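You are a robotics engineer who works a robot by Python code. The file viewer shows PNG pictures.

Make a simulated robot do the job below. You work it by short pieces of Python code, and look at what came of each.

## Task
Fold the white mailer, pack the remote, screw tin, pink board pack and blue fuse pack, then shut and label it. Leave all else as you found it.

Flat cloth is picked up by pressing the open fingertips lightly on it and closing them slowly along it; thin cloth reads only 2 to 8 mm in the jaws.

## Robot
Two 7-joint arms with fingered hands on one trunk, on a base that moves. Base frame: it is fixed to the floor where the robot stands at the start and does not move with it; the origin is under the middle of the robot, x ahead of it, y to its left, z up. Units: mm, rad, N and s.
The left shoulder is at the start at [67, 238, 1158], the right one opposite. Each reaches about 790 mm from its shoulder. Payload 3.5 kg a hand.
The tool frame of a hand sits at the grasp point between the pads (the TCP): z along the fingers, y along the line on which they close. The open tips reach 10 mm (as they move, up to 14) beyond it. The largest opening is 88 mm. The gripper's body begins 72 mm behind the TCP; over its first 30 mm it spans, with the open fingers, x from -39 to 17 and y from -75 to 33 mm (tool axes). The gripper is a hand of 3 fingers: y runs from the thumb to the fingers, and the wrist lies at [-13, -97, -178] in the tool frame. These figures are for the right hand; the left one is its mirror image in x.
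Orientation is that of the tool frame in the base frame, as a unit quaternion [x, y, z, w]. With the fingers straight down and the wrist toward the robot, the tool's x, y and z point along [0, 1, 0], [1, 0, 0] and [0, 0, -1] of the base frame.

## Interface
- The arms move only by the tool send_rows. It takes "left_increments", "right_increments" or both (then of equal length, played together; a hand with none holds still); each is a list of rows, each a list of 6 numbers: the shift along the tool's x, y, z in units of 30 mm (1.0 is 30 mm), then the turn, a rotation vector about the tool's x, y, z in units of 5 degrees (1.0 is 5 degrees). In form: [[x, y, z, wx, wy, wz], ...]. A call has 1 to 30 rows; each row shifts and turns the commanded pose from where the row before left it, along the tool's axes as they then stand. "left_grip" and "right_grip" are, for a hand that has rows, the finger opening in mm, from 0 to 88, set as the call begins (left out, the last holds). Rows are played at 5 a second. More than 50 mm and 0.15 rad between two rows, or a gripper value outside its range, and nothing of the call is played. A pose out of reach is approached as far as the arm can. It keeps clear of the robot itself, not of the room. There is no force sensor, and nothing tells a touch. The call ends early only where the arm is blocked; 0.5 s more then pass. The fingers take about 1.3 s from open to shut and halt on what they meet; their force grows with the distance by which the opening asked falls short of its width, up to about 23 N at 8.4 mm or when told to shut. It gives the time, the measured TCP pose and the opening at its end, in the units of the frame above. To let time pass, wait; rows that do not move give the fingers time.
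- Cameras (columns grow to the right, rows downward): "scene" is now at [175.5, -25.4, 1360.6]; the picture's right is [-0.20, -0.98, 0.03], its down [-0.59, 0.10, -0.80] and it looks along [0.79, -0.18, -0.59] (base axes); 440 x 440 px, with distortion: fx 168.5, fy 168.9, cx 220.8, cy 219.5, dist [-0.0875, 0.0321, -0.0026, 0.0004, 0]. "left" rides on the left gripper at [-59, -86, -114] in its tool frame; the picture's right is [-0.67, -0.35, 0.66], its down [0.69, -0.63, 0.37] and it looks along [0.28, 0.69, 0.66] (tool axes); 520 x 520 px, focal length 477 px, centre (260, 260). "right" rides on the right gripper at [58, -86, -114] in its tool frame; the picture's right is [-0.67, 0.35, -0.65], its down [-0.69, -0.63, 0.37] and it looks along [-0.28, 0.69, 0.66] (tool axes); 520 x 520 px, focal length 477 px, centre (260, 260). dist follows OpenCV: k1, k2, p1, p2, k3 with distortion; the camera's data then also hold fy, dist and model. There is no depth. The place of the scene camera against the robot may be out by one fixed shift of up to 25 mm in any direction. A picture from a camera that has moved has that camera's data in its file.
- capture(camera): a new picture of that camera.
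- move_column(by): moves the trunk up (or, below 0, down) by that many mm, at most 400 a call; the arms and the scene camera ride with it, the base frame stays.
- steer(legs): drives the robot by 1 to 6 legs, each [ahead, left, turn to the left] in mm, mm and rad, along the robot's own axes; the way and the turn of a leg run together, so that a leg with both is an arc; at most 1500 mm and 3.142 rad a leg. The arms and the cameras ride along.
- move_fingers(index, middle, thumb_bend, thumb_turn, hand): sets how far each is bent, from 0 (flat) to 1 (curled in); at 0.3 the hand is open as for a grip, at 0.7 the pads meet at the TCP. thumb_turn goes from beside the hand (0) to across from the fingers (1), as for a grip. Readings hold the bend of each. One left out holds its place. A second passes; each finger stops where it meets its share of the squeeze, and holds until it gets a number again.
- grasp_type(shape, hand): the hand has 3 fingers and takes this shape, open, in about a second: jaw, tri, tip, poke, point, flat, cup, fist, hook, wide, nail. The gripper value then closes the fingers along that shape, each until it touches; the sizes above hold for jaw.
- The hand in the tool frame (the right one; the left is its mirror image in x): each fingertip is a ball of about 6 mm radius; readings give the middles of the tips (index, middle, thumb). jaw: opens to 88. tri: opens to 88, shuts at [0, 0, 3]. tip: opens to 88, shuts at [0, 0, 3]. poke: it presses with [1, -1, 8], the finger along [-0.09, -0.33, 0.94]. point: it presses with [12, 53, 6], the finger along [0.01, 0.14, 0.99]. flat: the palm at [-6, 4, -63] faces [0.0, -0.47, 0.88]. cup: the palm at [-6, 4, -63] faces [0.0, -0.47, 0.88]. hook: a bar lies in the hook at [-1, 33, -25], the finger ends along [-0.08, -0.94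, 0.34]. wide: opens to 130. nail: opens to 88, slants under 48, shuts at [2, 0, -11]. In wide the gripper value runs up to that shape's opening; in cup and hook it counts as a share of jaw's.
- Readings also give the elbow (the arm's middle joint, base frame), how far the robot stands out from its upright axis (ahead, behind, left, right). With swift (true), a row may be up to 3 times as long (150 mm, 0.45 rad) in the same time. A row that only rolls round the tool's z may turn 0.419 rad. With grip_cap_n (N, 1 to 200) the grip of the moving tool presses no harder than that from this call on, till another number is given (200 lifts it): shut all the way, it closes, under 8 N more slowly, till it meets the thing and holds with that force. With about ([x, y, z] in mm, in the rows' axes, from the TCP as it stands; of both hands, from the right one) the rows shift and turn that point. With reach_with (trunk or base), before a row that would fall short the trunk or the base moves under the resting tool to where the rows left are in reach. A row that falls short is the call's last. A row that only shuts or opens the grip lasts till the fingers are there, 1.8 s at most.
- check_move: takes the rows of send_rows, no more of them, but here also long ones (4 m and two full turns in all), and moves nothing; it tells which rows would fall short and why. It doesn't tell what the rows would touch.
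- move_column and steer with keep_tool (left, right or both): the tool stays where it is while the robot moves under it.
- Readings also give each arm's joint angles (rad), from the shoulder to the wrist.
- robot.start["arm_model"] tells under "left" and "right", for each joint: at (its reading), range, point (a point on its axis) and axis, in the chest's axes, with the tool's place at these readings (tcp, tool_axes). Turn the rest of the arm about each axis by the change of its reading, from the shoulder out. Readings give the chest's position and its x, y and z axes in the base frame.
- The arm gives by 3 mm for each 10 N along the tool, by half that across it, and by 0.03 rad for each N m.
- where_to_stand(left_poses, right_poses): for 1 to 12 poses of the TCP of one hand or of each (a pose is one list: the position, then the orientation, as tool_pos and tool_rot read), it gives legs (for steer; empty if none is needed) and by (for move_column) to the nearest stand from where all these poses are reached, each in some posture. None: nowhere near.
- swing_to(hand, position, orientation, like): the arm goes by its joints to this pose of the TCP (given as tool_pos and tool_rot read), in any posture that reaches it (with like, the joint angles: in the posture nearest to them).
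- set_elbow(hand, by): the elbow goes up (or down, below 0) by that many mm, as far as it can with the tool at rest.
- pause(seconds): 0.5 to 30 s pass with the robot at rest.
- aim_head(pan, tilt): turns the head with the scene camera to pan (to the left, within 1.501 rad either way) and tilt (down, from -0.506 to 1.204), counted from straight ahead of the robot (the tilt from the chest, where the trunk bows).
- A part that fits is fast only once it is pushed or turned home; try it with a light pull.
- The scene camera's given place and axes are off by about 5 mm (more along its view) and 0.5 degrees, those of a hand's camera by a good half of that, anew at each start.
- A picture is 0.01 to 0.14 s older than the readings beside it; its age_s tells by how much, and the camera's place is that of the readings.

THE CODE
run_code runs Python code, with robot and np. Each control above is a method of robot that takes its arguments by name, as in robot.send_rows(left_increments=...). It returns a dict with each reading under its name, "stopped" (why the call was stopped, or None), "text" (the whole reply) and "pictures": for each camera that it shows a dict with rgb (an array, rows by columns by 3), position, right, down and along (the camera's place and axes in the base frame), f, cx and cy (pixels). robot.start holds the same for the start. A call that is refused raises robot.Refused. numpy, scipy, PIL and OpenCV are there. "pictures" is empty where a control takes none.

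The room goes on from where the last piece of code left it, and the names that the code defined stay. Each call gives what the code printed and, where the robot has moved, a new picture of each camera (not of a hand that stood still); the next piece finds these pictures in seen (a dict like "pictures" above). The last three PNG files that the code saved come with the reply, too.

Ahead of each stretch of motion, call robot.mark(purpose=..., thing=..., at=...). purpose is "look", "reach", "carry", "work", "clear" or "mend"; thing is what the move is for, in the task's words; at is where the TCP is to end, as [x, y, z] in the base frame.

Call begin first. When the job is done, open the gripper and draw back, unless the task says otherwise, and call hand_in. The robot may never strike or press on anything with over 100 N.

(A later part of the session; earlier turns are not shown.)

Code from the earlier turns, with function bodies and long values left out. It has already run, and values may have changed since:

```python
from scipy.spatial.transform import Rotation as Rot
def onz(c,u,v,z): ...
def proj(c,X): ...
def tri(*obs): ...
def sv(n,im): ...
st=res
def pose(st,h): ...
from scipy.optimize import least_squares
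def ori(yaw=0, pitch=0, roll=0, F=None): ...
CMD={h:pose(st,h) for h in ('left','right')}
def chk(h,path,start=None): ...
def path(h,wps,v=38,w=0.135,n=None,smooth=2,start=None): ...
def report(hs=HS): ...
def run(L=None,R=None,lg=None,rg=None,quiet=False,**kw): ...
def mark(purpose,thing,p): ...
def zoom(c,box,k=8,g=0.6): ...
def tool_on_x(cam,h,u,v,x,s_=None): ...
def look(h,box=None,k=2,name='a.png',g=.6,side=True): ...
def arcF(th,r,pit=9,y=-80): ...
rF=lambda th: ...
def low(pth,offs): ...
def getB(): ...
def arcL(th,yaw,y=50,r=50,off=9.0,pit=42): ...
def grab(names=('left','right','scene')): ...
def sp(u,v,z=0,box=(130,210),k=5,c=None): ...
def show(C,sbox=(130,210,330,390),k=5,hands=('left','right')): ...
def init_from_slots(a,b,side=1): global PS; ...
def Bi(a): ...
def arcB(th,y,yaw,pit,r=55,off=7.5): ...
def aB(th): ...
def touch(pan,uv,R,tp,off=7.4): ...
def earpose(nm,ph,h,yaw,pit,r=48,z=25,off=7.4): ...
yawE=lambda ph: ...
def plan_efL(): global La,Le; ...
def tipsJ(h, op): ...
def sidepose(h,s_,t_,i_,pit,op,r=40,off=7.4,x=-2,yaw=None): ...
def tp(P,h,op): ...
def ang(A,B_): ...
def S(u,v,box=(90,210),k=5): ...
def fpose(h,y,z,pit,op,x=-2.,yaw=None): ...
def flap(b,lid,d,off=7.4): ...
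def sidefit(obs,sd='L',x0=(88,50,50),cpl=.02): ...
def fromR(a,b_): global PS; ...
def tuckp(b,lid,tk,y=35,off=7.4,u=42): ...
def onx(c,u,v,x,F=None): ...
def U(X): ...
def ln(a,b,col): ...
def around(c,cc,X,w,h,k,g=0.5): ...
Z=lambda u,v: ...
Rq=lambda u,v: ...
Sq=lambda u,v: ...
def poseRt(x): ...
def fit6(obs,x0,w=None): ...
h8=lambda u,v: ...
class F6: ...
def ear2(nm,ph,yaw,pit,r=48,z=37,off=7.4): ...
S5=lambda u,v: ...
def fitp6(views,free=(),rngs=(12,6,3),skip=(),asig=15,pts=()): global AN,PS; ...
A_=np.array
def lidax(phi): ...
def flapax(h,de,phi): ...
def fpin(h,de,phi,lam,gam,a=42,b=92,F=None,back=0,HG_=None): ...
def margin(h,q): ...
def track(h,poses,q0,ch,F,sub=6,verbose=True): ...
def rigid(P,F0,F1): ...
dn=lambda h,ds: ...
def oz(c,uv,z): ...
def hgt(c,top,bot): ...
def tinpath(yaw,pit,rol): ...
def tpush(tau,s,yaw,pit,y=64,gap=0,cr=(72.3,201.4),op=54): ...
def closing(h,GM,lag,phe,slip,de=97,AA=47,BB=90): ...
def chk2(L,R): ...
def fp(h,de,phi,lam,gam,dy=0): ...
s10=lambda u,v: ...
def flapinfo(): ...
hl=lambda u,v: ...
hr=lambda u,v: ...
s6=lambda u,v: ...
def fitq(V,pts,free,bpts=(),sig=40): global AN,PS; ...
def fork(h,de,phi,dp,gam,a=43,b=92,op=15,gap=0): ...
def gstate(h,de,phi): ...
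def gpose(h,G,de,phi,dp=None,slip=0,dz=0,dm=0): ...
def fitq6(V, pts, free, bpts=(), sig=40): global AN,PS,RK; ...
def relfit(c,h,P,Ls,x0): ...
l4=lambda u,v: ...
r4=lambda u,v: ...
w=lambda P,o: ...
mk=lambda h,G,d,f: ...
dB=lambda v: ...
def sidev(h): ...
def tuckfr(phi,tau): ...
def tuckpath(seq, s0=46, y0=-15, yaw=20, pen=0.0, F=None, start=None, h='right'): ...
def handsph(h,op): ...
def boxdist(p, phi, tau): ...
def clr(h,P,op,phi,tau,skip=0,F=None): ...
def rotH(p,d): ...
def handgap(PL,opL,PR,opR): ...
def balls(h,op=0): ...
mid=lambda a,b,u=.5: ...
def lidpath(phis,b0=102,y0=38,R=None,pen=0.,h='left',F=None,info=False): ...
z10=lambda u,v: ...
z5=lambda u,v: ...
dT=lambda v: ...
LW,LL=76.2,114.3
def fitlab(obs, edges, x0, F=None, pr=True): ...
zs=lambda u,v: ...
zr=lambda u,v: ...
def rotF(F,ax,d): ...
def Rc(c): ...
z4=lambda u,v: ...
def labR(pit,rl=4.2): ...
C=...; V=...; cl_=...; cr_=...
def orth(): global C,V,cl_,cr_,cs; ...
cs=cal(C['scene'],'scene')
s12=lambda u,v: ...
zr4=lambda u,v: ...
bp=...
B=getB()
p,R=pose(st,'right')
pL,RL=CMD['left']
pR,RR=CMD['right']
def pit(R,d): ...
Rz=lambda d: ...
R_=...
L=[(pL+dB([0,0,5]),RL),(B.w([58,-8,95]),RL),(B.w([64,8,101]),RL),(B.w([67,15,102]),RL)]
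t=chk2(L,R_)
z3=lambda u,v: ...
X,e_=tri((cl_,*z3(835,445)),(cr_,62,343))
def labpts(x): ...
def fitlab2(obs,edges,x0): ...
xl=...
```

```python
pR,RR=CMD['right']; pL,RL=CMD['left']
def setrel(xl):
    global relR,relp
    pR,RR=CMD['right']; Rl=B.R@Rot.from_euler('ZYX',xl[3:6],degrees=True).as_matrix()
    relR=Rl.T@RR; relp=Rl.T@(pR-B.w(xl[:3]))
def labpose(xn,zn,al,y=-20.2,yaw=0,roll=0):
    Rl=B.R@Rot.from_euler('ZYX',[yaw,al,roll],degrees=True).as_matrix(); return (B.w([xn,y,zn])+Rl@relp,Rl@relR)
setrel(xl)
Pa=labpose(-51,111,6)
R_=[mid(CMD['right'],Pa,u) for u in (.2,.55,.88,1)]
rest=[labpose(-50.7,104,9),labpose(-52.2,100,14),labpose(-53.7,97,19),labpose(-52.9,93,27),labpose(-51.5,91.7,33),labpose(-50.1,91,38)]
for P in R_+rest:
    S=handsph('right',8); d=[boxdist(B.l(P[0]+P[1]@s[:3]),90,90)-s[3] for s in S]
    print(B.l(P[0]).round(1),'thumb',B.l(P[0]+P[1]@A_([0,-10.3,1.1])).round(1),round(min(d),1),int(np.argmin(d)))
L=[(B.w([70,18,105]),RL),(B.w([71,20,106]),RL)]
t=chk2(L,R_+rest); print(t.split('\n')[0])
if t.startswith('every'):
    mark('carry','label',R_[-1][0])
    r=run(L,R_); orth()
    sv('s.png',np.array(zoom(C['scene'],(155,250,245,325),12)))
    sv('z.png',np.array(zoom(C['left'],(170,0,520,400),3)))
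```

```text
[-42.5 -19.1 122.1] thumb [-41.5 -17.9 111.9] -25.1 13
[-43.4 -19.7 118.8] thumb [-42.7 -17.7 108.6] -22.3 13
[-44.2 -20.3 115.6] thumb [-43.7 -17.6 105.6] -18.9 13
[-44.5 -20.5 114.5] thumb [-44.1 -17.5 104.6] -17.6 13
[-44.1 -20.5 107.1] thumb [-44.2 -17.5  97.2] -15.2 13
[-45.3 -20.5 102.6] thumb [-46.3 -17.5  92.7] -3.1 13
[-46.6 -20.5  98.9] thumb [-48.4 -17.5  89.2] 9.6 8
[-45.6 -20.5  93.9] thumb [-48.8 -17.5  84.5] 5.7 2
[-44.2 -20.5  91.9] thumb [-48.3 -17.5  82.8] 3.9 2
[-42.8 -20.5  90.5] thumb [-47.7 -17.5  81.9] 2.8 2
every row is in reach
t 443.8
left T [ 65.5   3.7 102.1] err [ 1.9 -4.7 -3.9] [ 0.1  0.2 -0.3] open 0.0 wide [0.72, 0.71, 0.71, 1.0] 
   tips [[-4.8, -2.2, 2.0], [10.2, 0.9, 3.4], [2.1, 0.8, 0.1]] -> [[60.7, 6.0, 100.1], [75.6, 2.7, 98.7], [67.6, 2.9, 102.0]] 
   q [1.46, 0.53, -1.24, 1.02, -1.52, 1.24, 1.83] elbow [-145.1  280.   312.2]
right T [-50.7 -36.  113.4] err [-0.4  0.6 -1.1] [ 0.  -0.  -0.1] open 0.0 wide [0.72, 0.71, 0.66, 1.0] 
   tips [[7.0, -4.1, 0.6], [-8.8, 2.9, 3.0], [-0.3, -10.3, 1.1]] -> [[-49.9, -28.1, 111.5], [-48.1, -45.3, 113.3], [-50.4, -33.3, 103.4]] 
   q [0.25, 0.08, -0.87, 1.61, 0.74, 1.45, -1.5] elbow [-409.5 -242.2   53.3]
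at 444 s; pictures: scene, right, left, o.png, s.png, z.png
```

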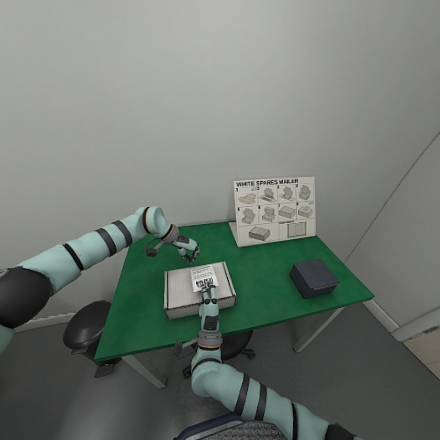

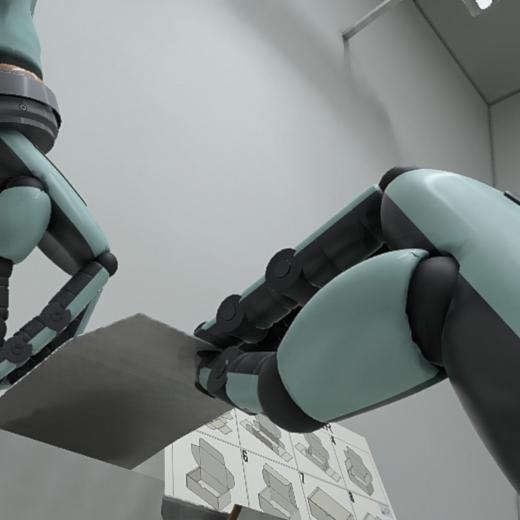

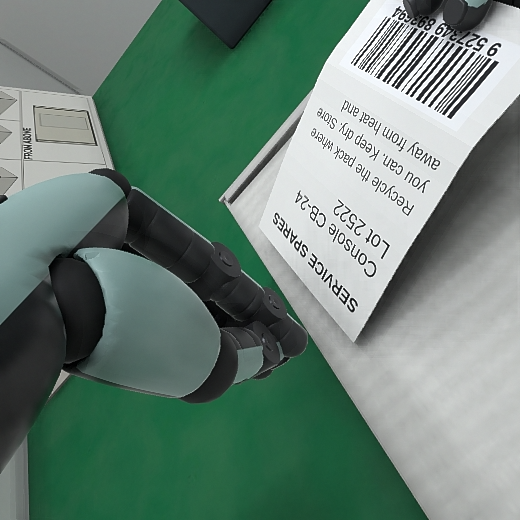

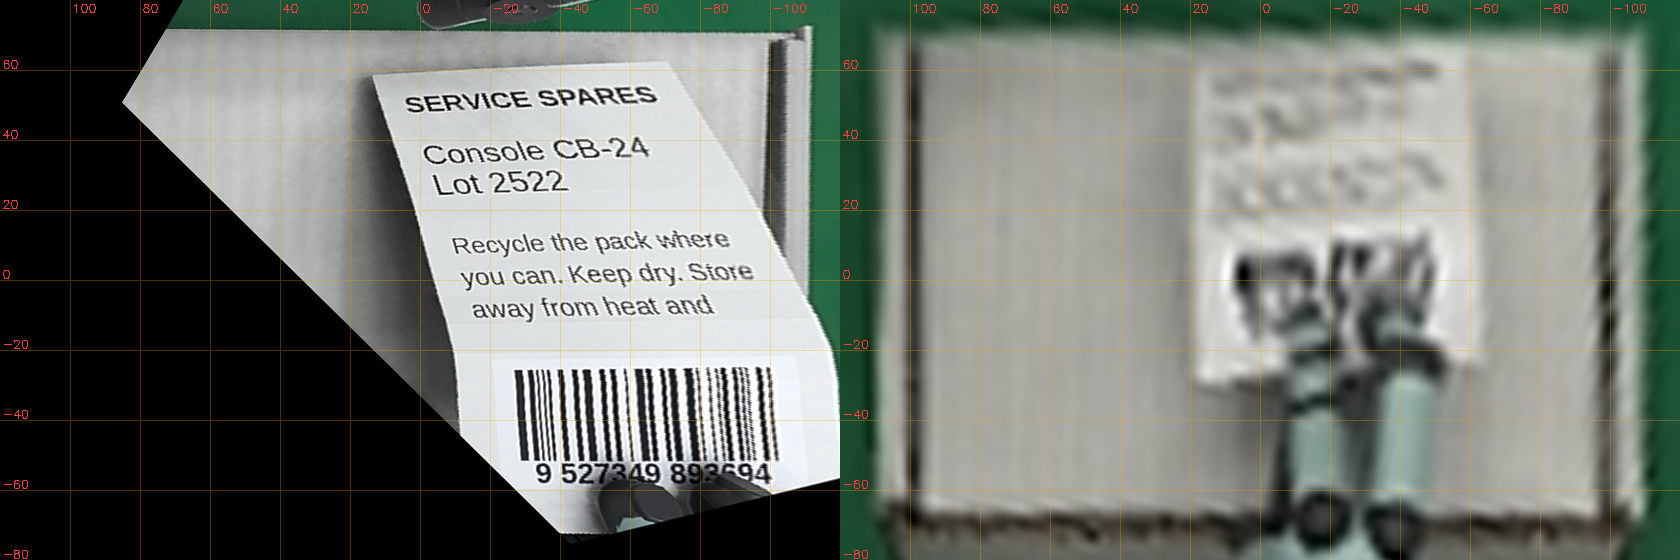

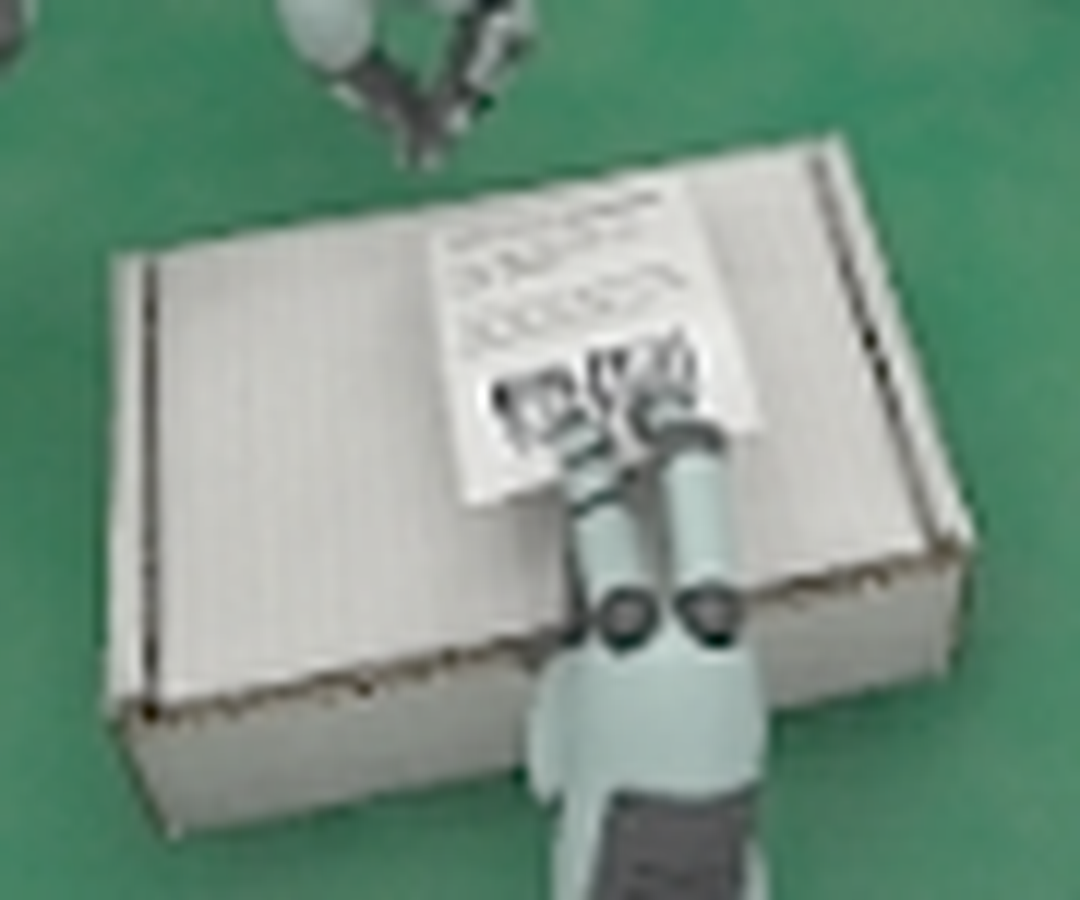

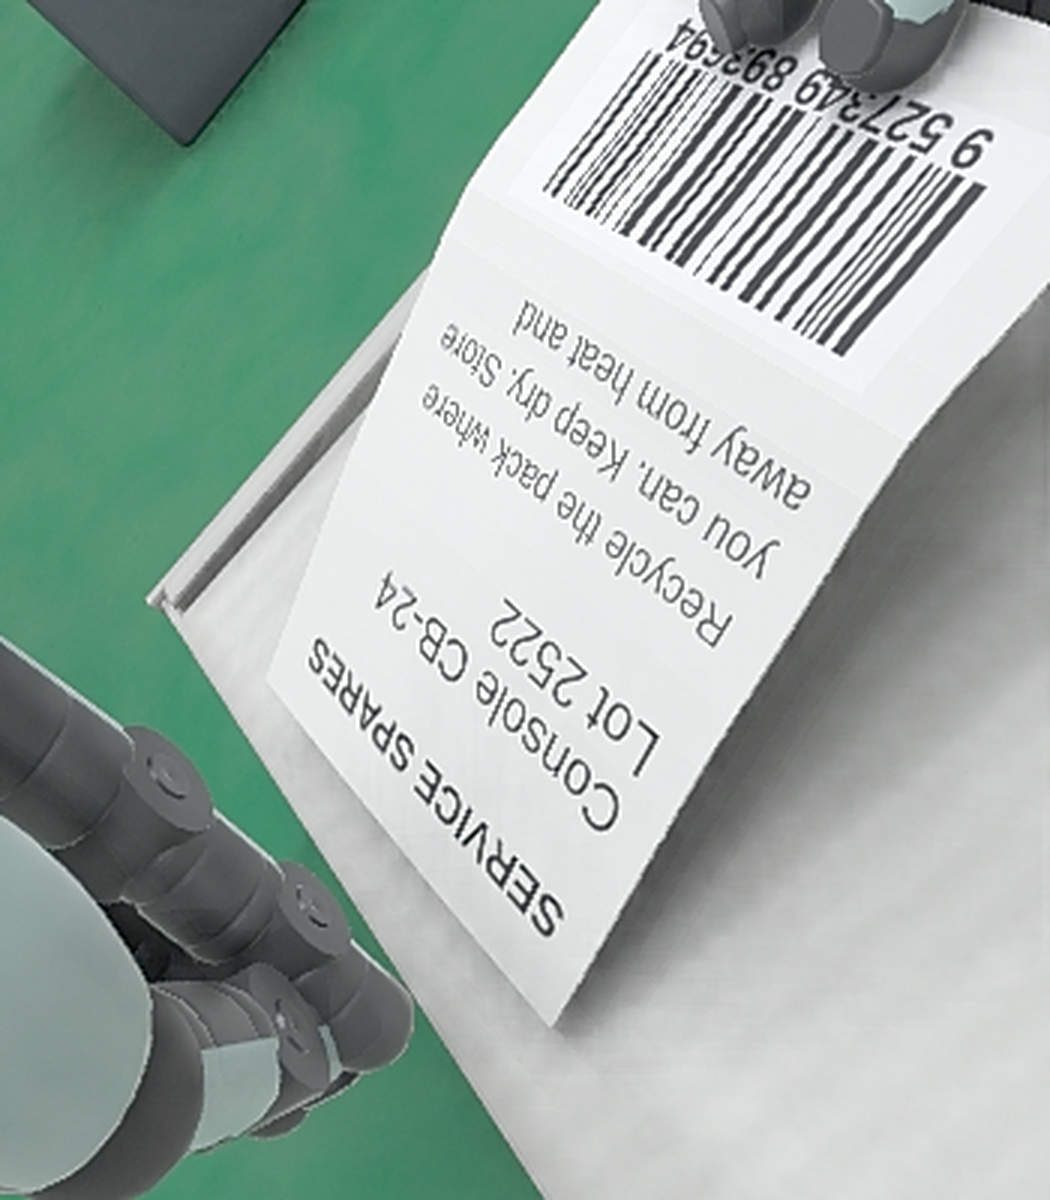

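```python
xl=fitlab2([(cs,0,s12(470,507),1.5),(cs,1,s12(765,430),1.5),(cs,6,s12(430,238),1),(cs,7,s12(682,183),1),(cl_,6,z3(554,1027),.4),(cl_,7,z3(268,682),.4),(cl_,2,z3(910,440),.2),(cl_,3,z3(462,203),.2),(cr_,0,(139,313),.4)],
 [(cr_,0,1,(195,337),.4),(cr_,0,2,(80,334),.4),(cl_,0,2,z3(1048,282),.4),(cl_,1,3,z3(603,0),.4),(cl_,2,4,z3(780,640),.4),(cl_,4,6,z3(640,860),.4),(cl_,3,5,z3(390,370),.4)],A_([-51,-20,111,0,6,0,15,5.]))
print(B.l(pose(st,'right')[0]),B.l(CMD['right'][0]))
print('rear edge',[B.l(onz(cl_,*uv,B.o[2]+70)).round(1) for uv in [z3(175,615),z3(405,985),z3(550,1199)]],'wall corner',B.l(onz(cl_,*z3(148,600),B.o[2]+71)).round(1))
```

```text
res [-1.  -1.1  0.3 -0.4 -0.1 -0.6  0.2 -0.6 -0.3  1.1  0.8 -0.6 -0.2 -0.1  0.5 -1.8  0.9 -0.1  0.5 -0.1 -0.3 -0.2  0.1 -0.8  0.6  0. ]
near centre,yaw,pitch,roll,bends [-49.7 -19.8 108.6   0.7   2.1  -2.7  19.2   6.2]
[[-50.2, 18.2, 106.9], [-49.2, -57.9, 110.4], [-12.2, 18.7, 105.5], [-11.1, -57.4, 109.0], [23.3, 18.5, 91.6], [24.4, -57.6, 95.2], [57.2, 18.1, 74.1], [58.2, -58.0, 77.6]]
[-44.9 -19.8 113.4] [-44.5 -20.5 114.5]
rear edge [array([ 68.7, -98.8,  70. ]), array([70.6, -5.2, 70. ]), array([70.1, 30.9, 70. ])] wall corner [  71.1 -106.8   71. ]
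at 444 s; pictures: none, as the robot has not moved
```

```python
setrel(xl); pL,RL=CMD['left']
R_=[labpose(*a,y=-19.8) for a in [(-49.4,106,2.5),(-49.3,102.5,4.5),(-51.4,99.5,11),(-52.2,96,19),(-51.2,93,27),(-49.8,91.5,33),(-48.4,90.6,37)]]
L=[CMD['left']]*3+[(B.w([64,12,104]),RL),(B.w([52,-3,98]),RL),(B.w([43,-14,92]),RL),(B.w([40,-17,89]),RL)]
print([B.l(p).round(1).tolist() for p,_ in R_],handgap(L[-1],0,R_[-1],0))
t=chk2(L,R_); print(t.split('\n')[0])
if t.startswith('every'):
    mark('carry','label',R_[-1][0])
    r=run(L,R_); orth()
    sv('z.png',np.array(zoom(C['left'],(200,0,520,520),2)))
```

```text
[[-44.2, -20.8, 111.8], [-43.9, -20.8, 108.1], [-45.4, -20.8, 104.4], [-45.6, -20.8, 100.0], [-44.1, -20.8, 96.1], [-42.4, -20.8, 93.8], [-40.8, -20.8, 92.4]] 56
every row is in reach
t 445.6
left T [ 34.8 -33.   86.6] err [ 0.8 -3.2 -2.4] [ 0.2  0.1 -0.3] open 0.0 wide [0.72, 0.71, 0.71, 1.0] 
   tips [[-4.8, -2.2, 2.0], [10.2, 0.9, 3.4], [2.1, 0.8, 0.1]] -> [[30.0, -30.7, 84.6], [45.0, -34.0, 83.2], [36.9, -33.8, 86.5]] 
   q [1.44, 0.5, -1.26, 1.14, -1.58, 1.14, 2.0] elbow [-150.7  270.8  306.6]
right T [-47.1 -36.7  92.8] err [-0.5 -0.   0.4] [ 0.  -0.1  0.1] open 0.0 wide [0.72, 0.71, 0.66, 1.0] 
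   tips [[6.1, -3.9, 1.2], [-9.2, 2.0, 2.2], [-0.3, -10.3, 1.1]] -> [[-47.0, -29.8, 90.4], [-46.6, -46.2, 91.0], [-52.5, -33.8, 84.5]] 
   q [0.23, 0.02, -0.82, 1.92, 1.47, 1.45, -2.24] elbow [-412.1 -225.    52.2]
at 446 s; pictures: scene, right, left, o.png, z.png
```

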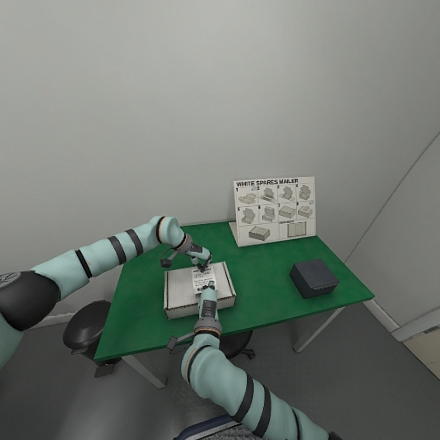

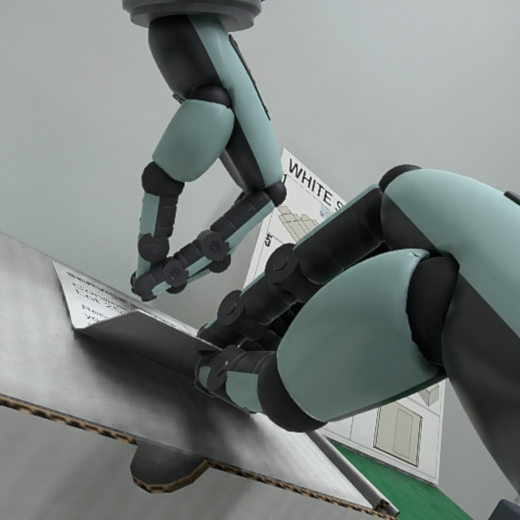

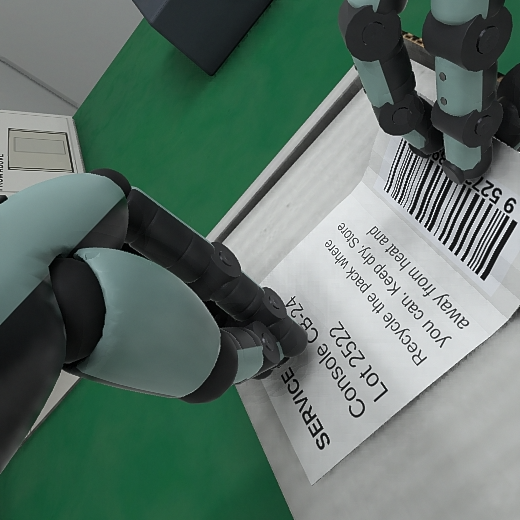

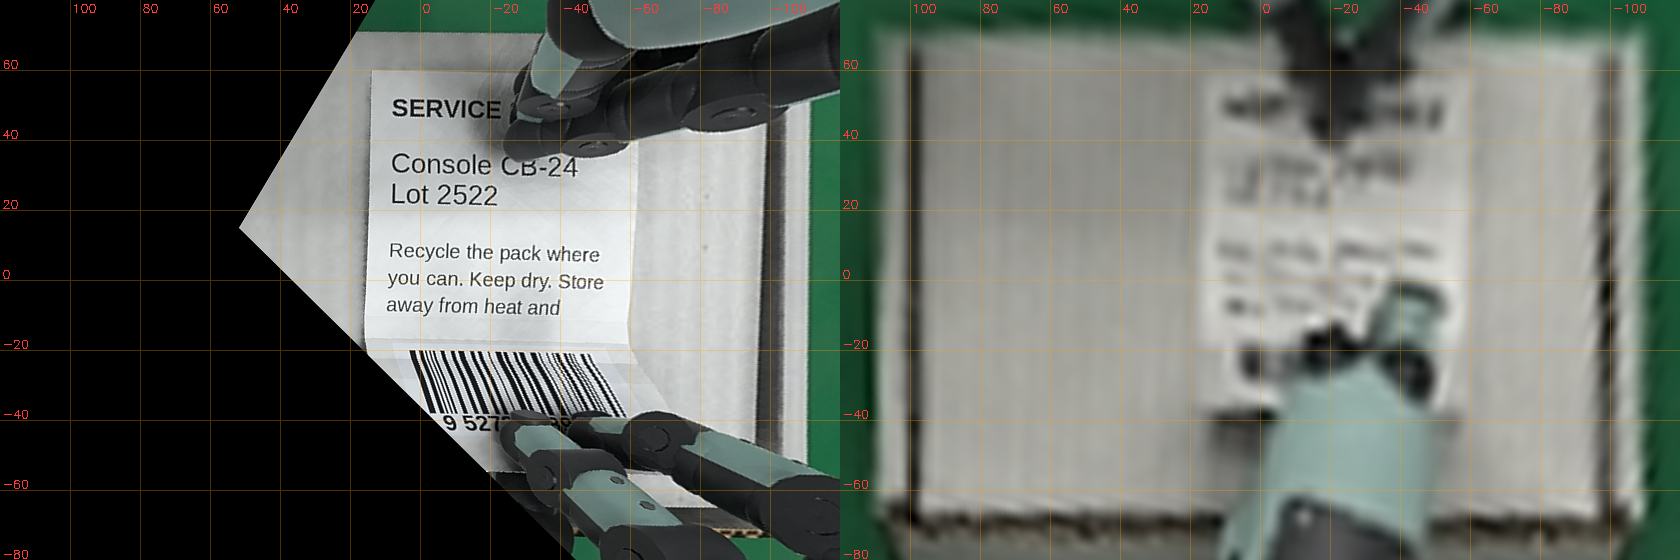

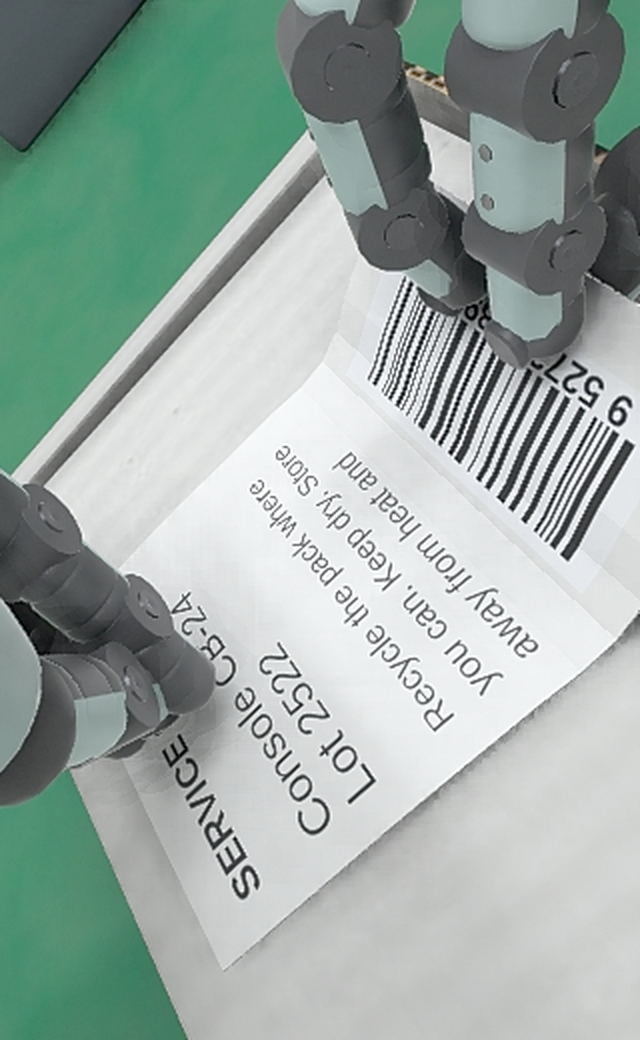

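```python
pL,RL=CMD['left']
Wp=lambda x,y,z:(B.w([x,y,z]),RL)
L=[Wp(39,-18,82),Wp(39,-18,78),Wp(39,-18,76),Wp(39,-18,76),Wp(39,-18,76),Wp(39,-18,82),Wp(33,-18,87),Wp(12,-18,87),Wp(2,-18,84),Wp(1,-18,79),Wp(1,-18,75.5),Wp(1,-18,75),Wp(1,-18,75)]
print(handgap(L[-1],0,CMD['right'],12))
t=chk('left',L); print(t.split('\n')[0])
if t.startswith('every'):
    mark('work','label',L[-1][0])
    r=run(L,None,grip_cap_n=200); orth()
```

```text
12
every row is in reach
t 448.3
left T [ -5.3 -35.9  76.8] err [-0.4 -3.6  1.8] [-0.1 -0.1 -0.4] open 0.0 wide [0.73, 0.72, 0.73, 1.0] 
   tips [[-5.2, -3.7, 1.3], [7.7, 0.9, 1.7], [1.8, 1.6, -0.1]] -> [[-10.4, -32.1, 75.5], [2.4, -36.9, 75.1], [-3.5, -37.5, 76.9]] 
   q [1.4, 0.57, -1.29, 1.37, -1.65, 1.04, 2.19] elbow [-153.4  295.4  297.4]
at 448 s; pictures: scene, left, o.png
```

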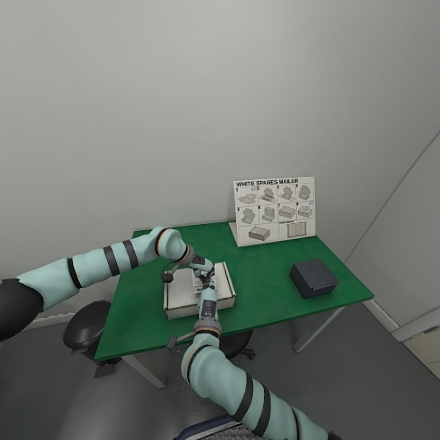

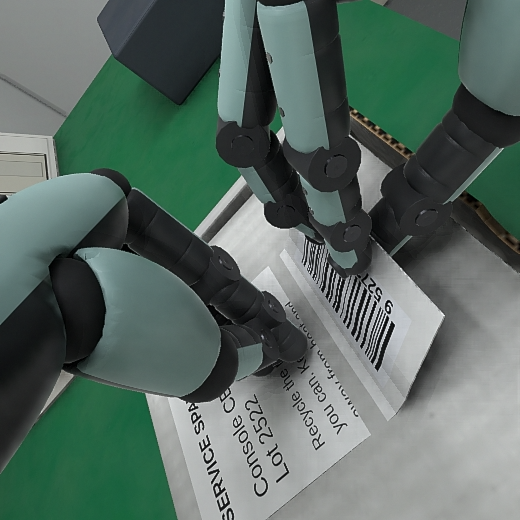

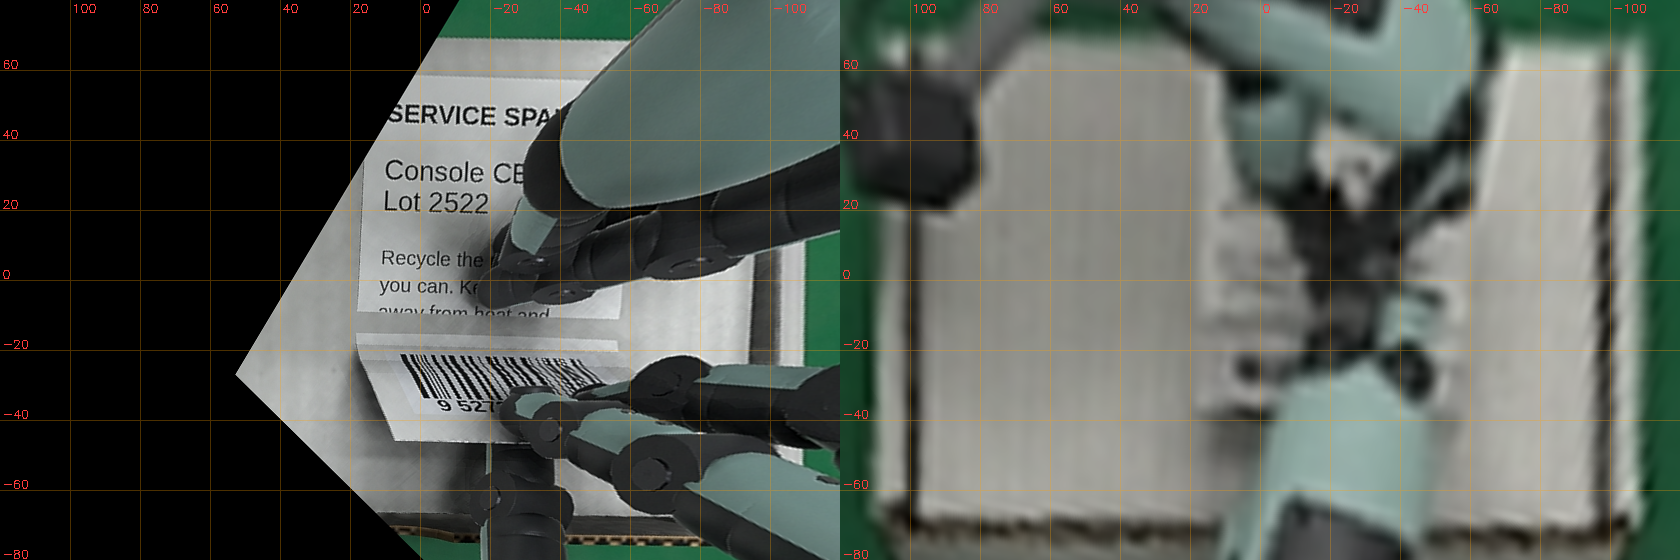

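```python
pR,RR=CMD['right']
R_=[(pR+dB(v),RR) for v in ([-.5,0,0],[-2,0,-1],[-4,0,-1],[-7,0,-1],[-11,0,-1],[-14,0,-1])]
t=chk('right',R_); print(t.split('\n')[0])
if t.startswith('every'):
    mark('clear','label',R_[-1][0])
    r=run(None,R_,rg=14); orth(); report(('left',))
```

```text
every row is in reach
t 450.8
right T [-60.8 -36.1  90.7] err [-0.2  1.2 -0.7] [ 0.1 -0.2  0. ] open 15.1 wide [0.64, 0.63, 0.63, 1.0] 
   tips [[5.2, 12.2, 3.1], [-9.3, 13.1, 3.3], [0.7, -14.6, 2.3]] -> [[-49.9, -35.2, 98.8], [-52.8, -49.3, 96.3], [-67.6, -30.9, 78.6]] 
   q [0.27, 0.09, -0.91, 1.95, 1.44, 1.6, -2.25] elbow [-402.9 -242.4   49.5]
left T [ -5.3 -35.9  76.7] err [-0.4 -3.6  1.7] [-0.1 -0.2 -0.4] open 0.0 wide [0.73, 0.72, 0.73, 1.0] 
   tips [[-5.2, -3.7, 1.3], [7.7, 0.9, 1.7], [1.8, 1.6, -0.1]] -> [[-10.4, -32.1, 75.4], [2.4, -36.9, 75.0], [-3.5, -37.5, 76.8]] 
   q [1.38, 0.56, -1.26, 1.36, -1.68, 1.06, 2.19] elbow [-156.4  296.8  295. ]
at 451 s; pictures: scene, right, o.png
```

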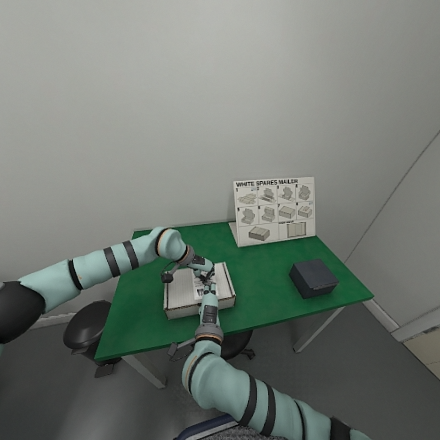

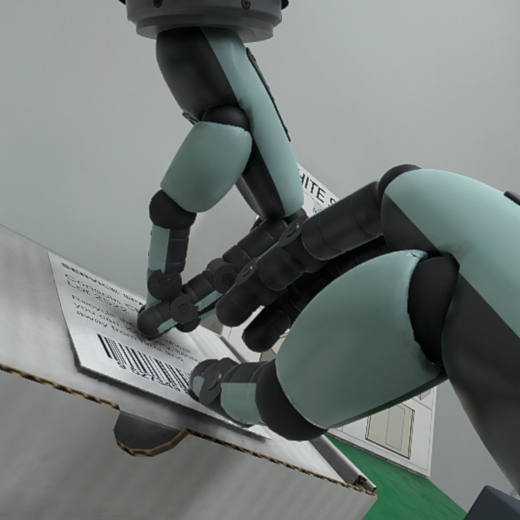

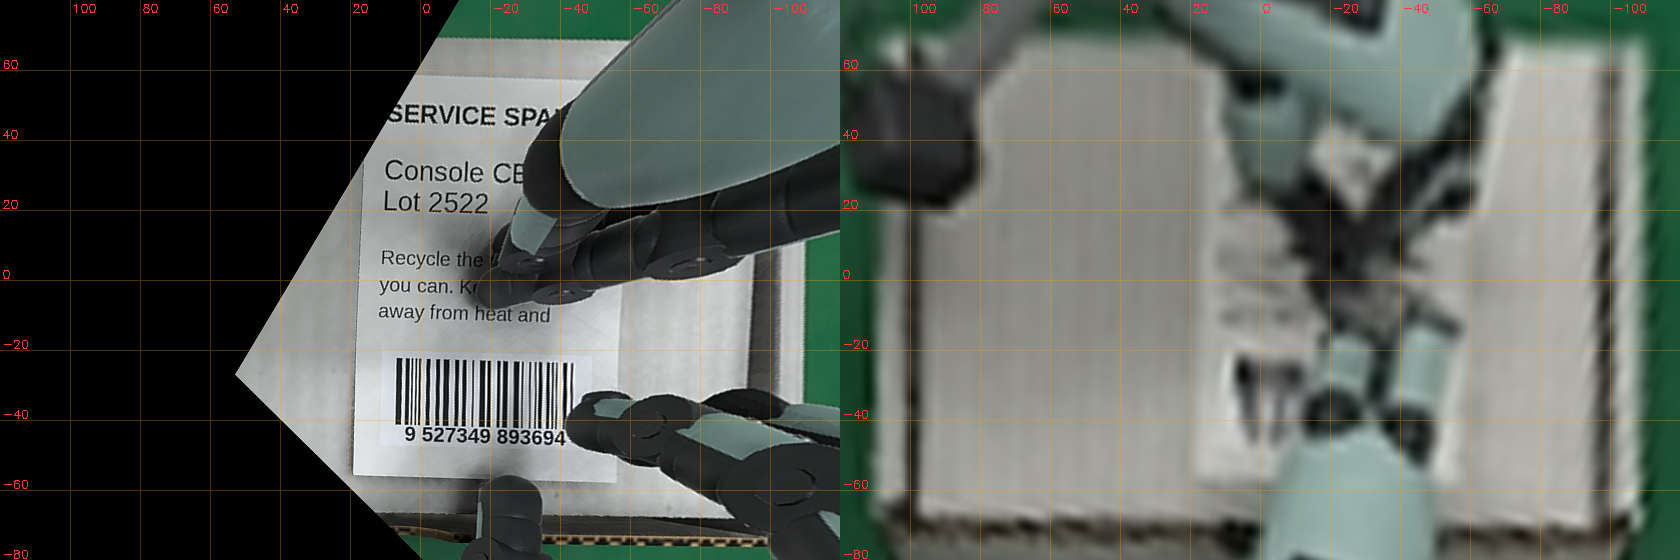

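```python
pR,RR=CMD['right']; pL,RL=CMD['left']
Prest=(B.w([-140,-75,135]),ori(10,50,0,B))
R_=path('right',[(pR+dB([-25,-2,10]),RR),Prest],v=30)
L=[Wp(1,-18,77),Wp(1,-18,83),Wp(-4,-18,88),Wp(-22,-18,88),Wp(-36,-18,86),Wp(-39,-18,81),Wp(-39,-18,77),Wp(-39,-18,74.8),Wp(-39,-18,74.8)]
Rf=R_+[R_[-1]]*(len(L)-len(R_))
print(len(R_),[handgap(a,0,b,14) for a,b in zip(L,Rf)])
t=chk2(L,R_); print(t.split('\n')[0])
if t.startswith('every'):
    mark('work','label',L[-1][0])
    r=run(L,R_); orth()
```

```text
6 [39, 57, 66, 64, 68, 74, 75, 75, 75]
every row is in reach
t 453.1
left T [-46.1 -35.4  74.2] err [-1.2 -1.5 -0.6] [ 0.  -0.1 -0.4] open 0.0 wide [0.73, 0.72, 0.73, 1.0] 
   tips [[-5.2, -3.7, 1.3], [7.7, 0.9, 1.7], [1.8, 1.6, -0.1]] -> [[-51.2, -31.6, 72.9], [-38.4, -36.4, 72.5], [-44.3, -37.0, 74.3]] 
   q [1.36, 0.62, -1.28, 1.57, -1.77, 1.01, 2.38] elbow [-159.6  313.9  293.3]
right T [-142.7  -93.8  135.4] err [0.8 1.1 0.4] [-0.1  0.1 -0.2] open 15.1 wide [0.64, 0.63, 0.63, 1.0] 
   tips [[5.2, 12.2, 3.1], [-9.3, 13.1, 3.3], [0.7, -14.6, 2.3]] -> [[-133.8, -86.5, 142.7], [-130.0, -100.6, 143.3], [-150.3, -94.7, 122.8]] 
   q [-0.12, 0.4, -0.72, 2.51, 2.09, 0.94, -2.59] elbow [-516.8 -346.    69.7]
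at 453 s; pictures: scene, right, left, o.png
```

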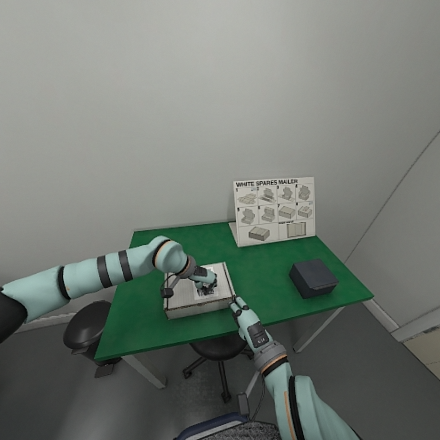

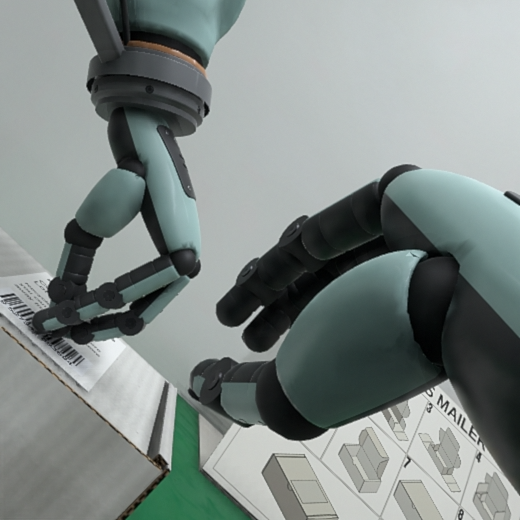

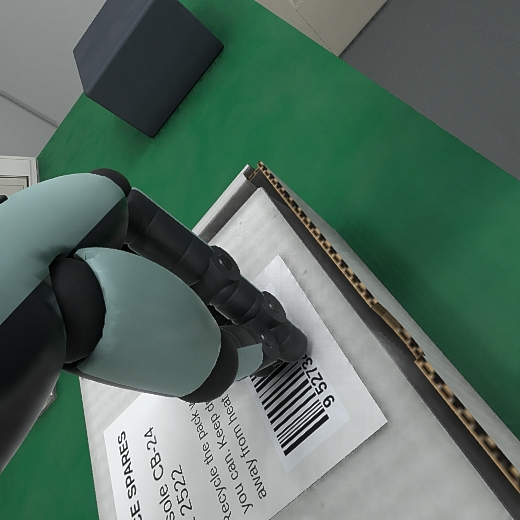

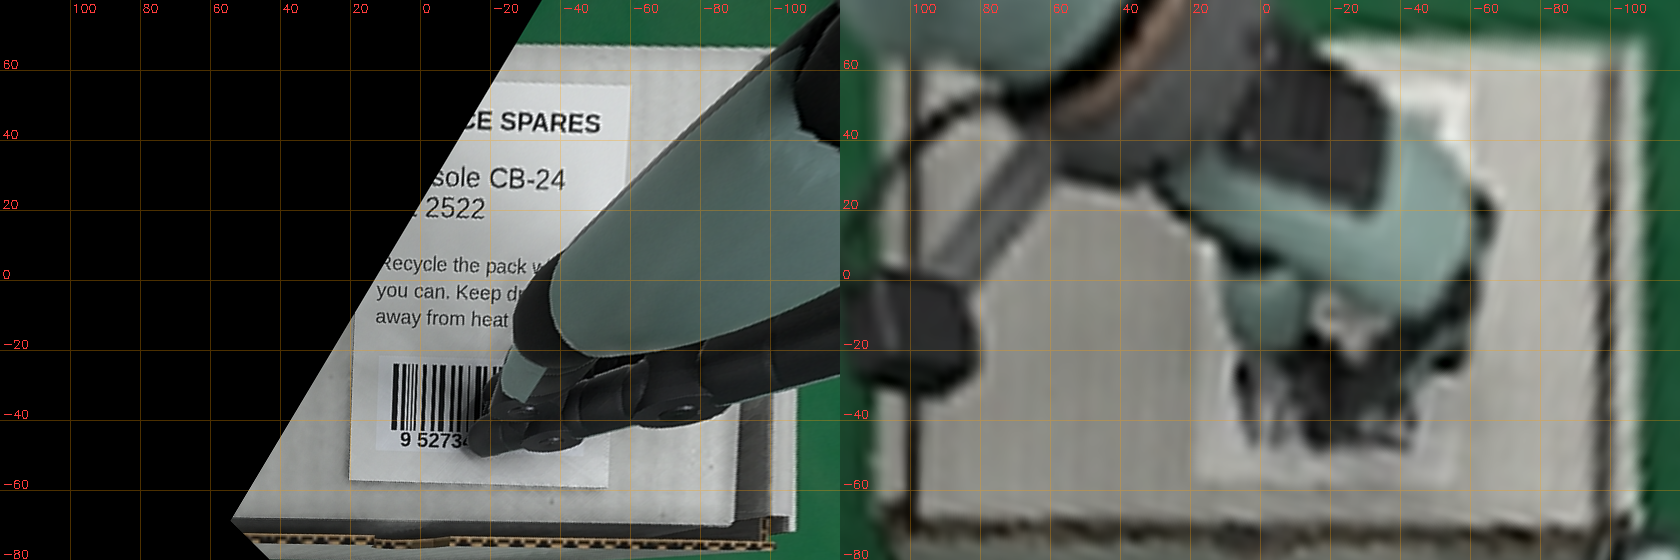

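```python
L=[Wp(-39,-18,81),Wp(-40,-17.5,88),Wp(-42,-17.5,88),Wp(-43,-17.5,84),Wp(-43,-17.5,77),Wp(-43,-17.5,73.5),Wp(-43,-17.5,73.5)]
t=chk('left',L); print(t.split('\n')[0])
if t.startswith('every'):
    mark('work','label',L[-1][0])
    r=run(L,None,lg=44); orth()
```

```text
every row is in reach
t 454.6
left T [-48.2 -36.2  76.2] err [ 0.7 -2.7  2.7] [-0.1 -0.1 -0.3] open 42.5 wide [0.5, 0.51, 0.51, 1.0] 
   tips [[-5.1, 27.5, 3.5], [9.5, 26.2, 2.0], [-0.5, -29.2, 3.0]] -> [[-53.7, -63.7, 72.7], [-39.1, -62.6, 74.3], [-48.4, -7.0, 73.2]] 
   q [1.35, 0.63, -1.28, 1.58, -1.78, 1.01, 2.39] elbow [-160.9  316.2  293.3]
at 455 s; pictures: scene, left, o.png
```

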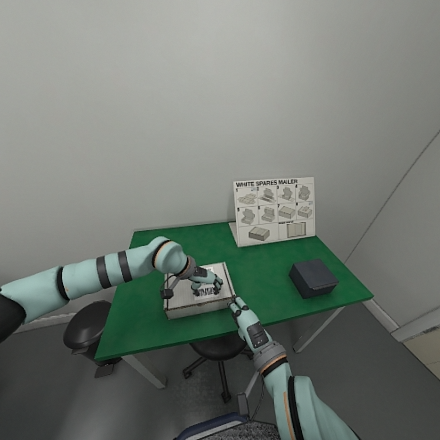

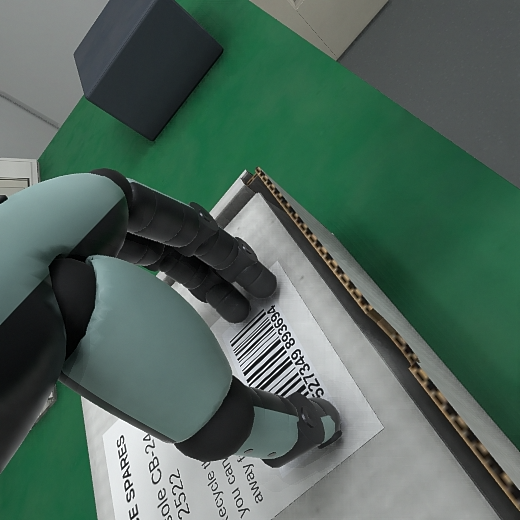

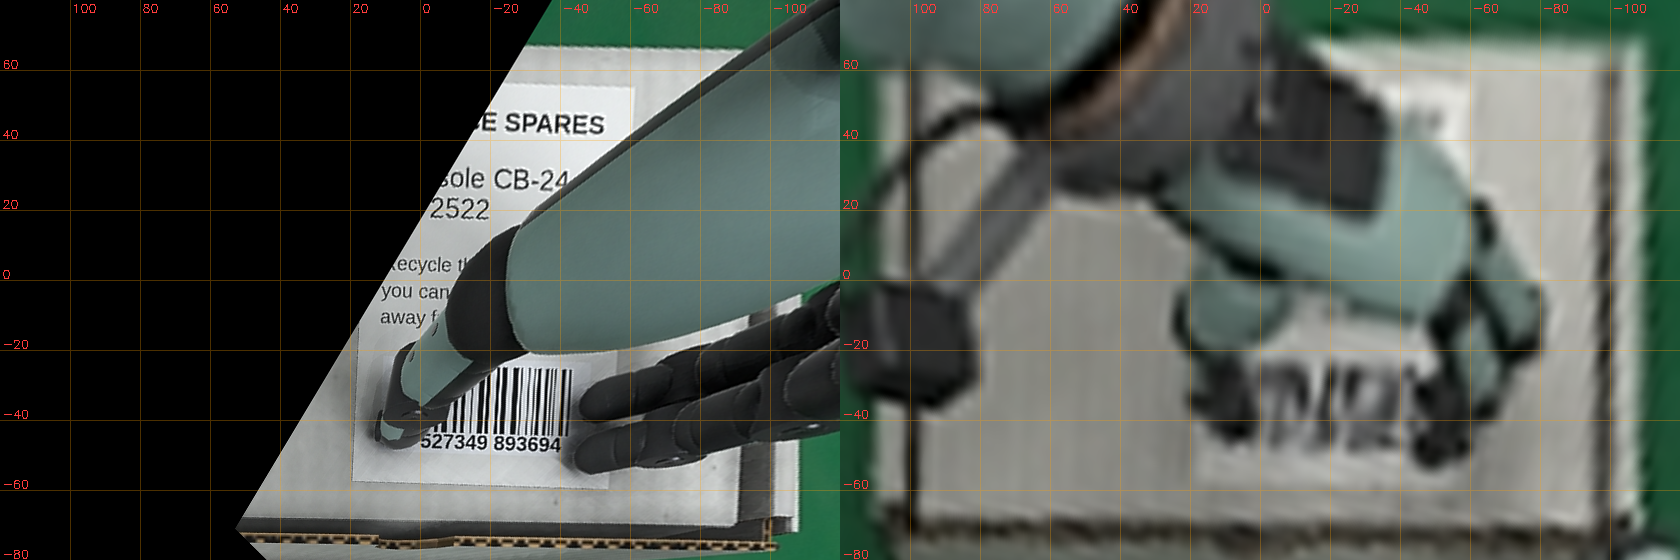

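```python
L=[Wp(-43,-17.5,81),Wp(-38,-17.5,89),Wp(-8,-18,90),Wp(-2,-18.3,85),Wp(-2,-18.3,78.5),Wp(-2,-18.3,76),Wp(-2,-18.3,76),
   Wp(-2,-18.3,83),Wp(4,-18.5,91),Wp(35,-19,92),Wp(41,-19,87),Wp(41,-19,80.5),Wp(41,-19,78),Wp(41,-19,78)]
t=chk('left',L); print(t.split('\n')[0])
if t.startswith('every'):
    mark('work','label',L[-1][0])
    r=run(L,None)
    Pout=(B.w([30,95,150]),RL)
    L2=path('left',[Wp(41,-17,98),Pout],v=34)
    t=chk('left',L2); print(t.split('\n')[0])
    mark('clear','white mailer',Pout[0])
    r=run(L2,None); orth()
    sv('s.png',np.array(zoom(C['scene'],(155,250,245,325),12)))
```

```text
every row is in reach
t 457.9
left T [ 35.8 -35.   79.5] err [ 0.7 -3.3  1.5] [-0.1 -0.1 -0.4] open 44.6 wide [0.5, 0.51, 0.49, 1.0] 
   tips [[-5.0, 27.8, 4.3], [9.1, 28.4, 2.9], [-0.5, -29.2, 3.0]] -> [[30.4, -62.7, 75.2], [44.5, -63.5, 76.7], [35.8, -5.8, 76.5]] 
   q [1.42, 0.48, -1.24, 1.11, -1.6, 1.14, 1.98] elbow [-148.6  265.8  298.6]
every row is in reach
t 459.5
left T [ 18.9  80.  146.5] err [-0.7 -1.8 -3.5] [ 0.1  0.  -0.2] open 43.1 wide [0.5, 0.5, 0.5, 1.0] 
   tips [[-5.0, 27.8, 4.3], [8.4, 28.6, 4.1], [-0.5, -29.2, 3.0]] -> [[13.6, 52.2, 142.2], [27.0, 51.3, 142.3], [18.7, 109.2, 143.6]] 
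   q [1.41, 0.87, -1.18, 1.44, -1.53, 1.26, 1.94] elbow [-176.8  374.8  341.1]
at 460 s; pictures: scene, left, o.png, s.png
```

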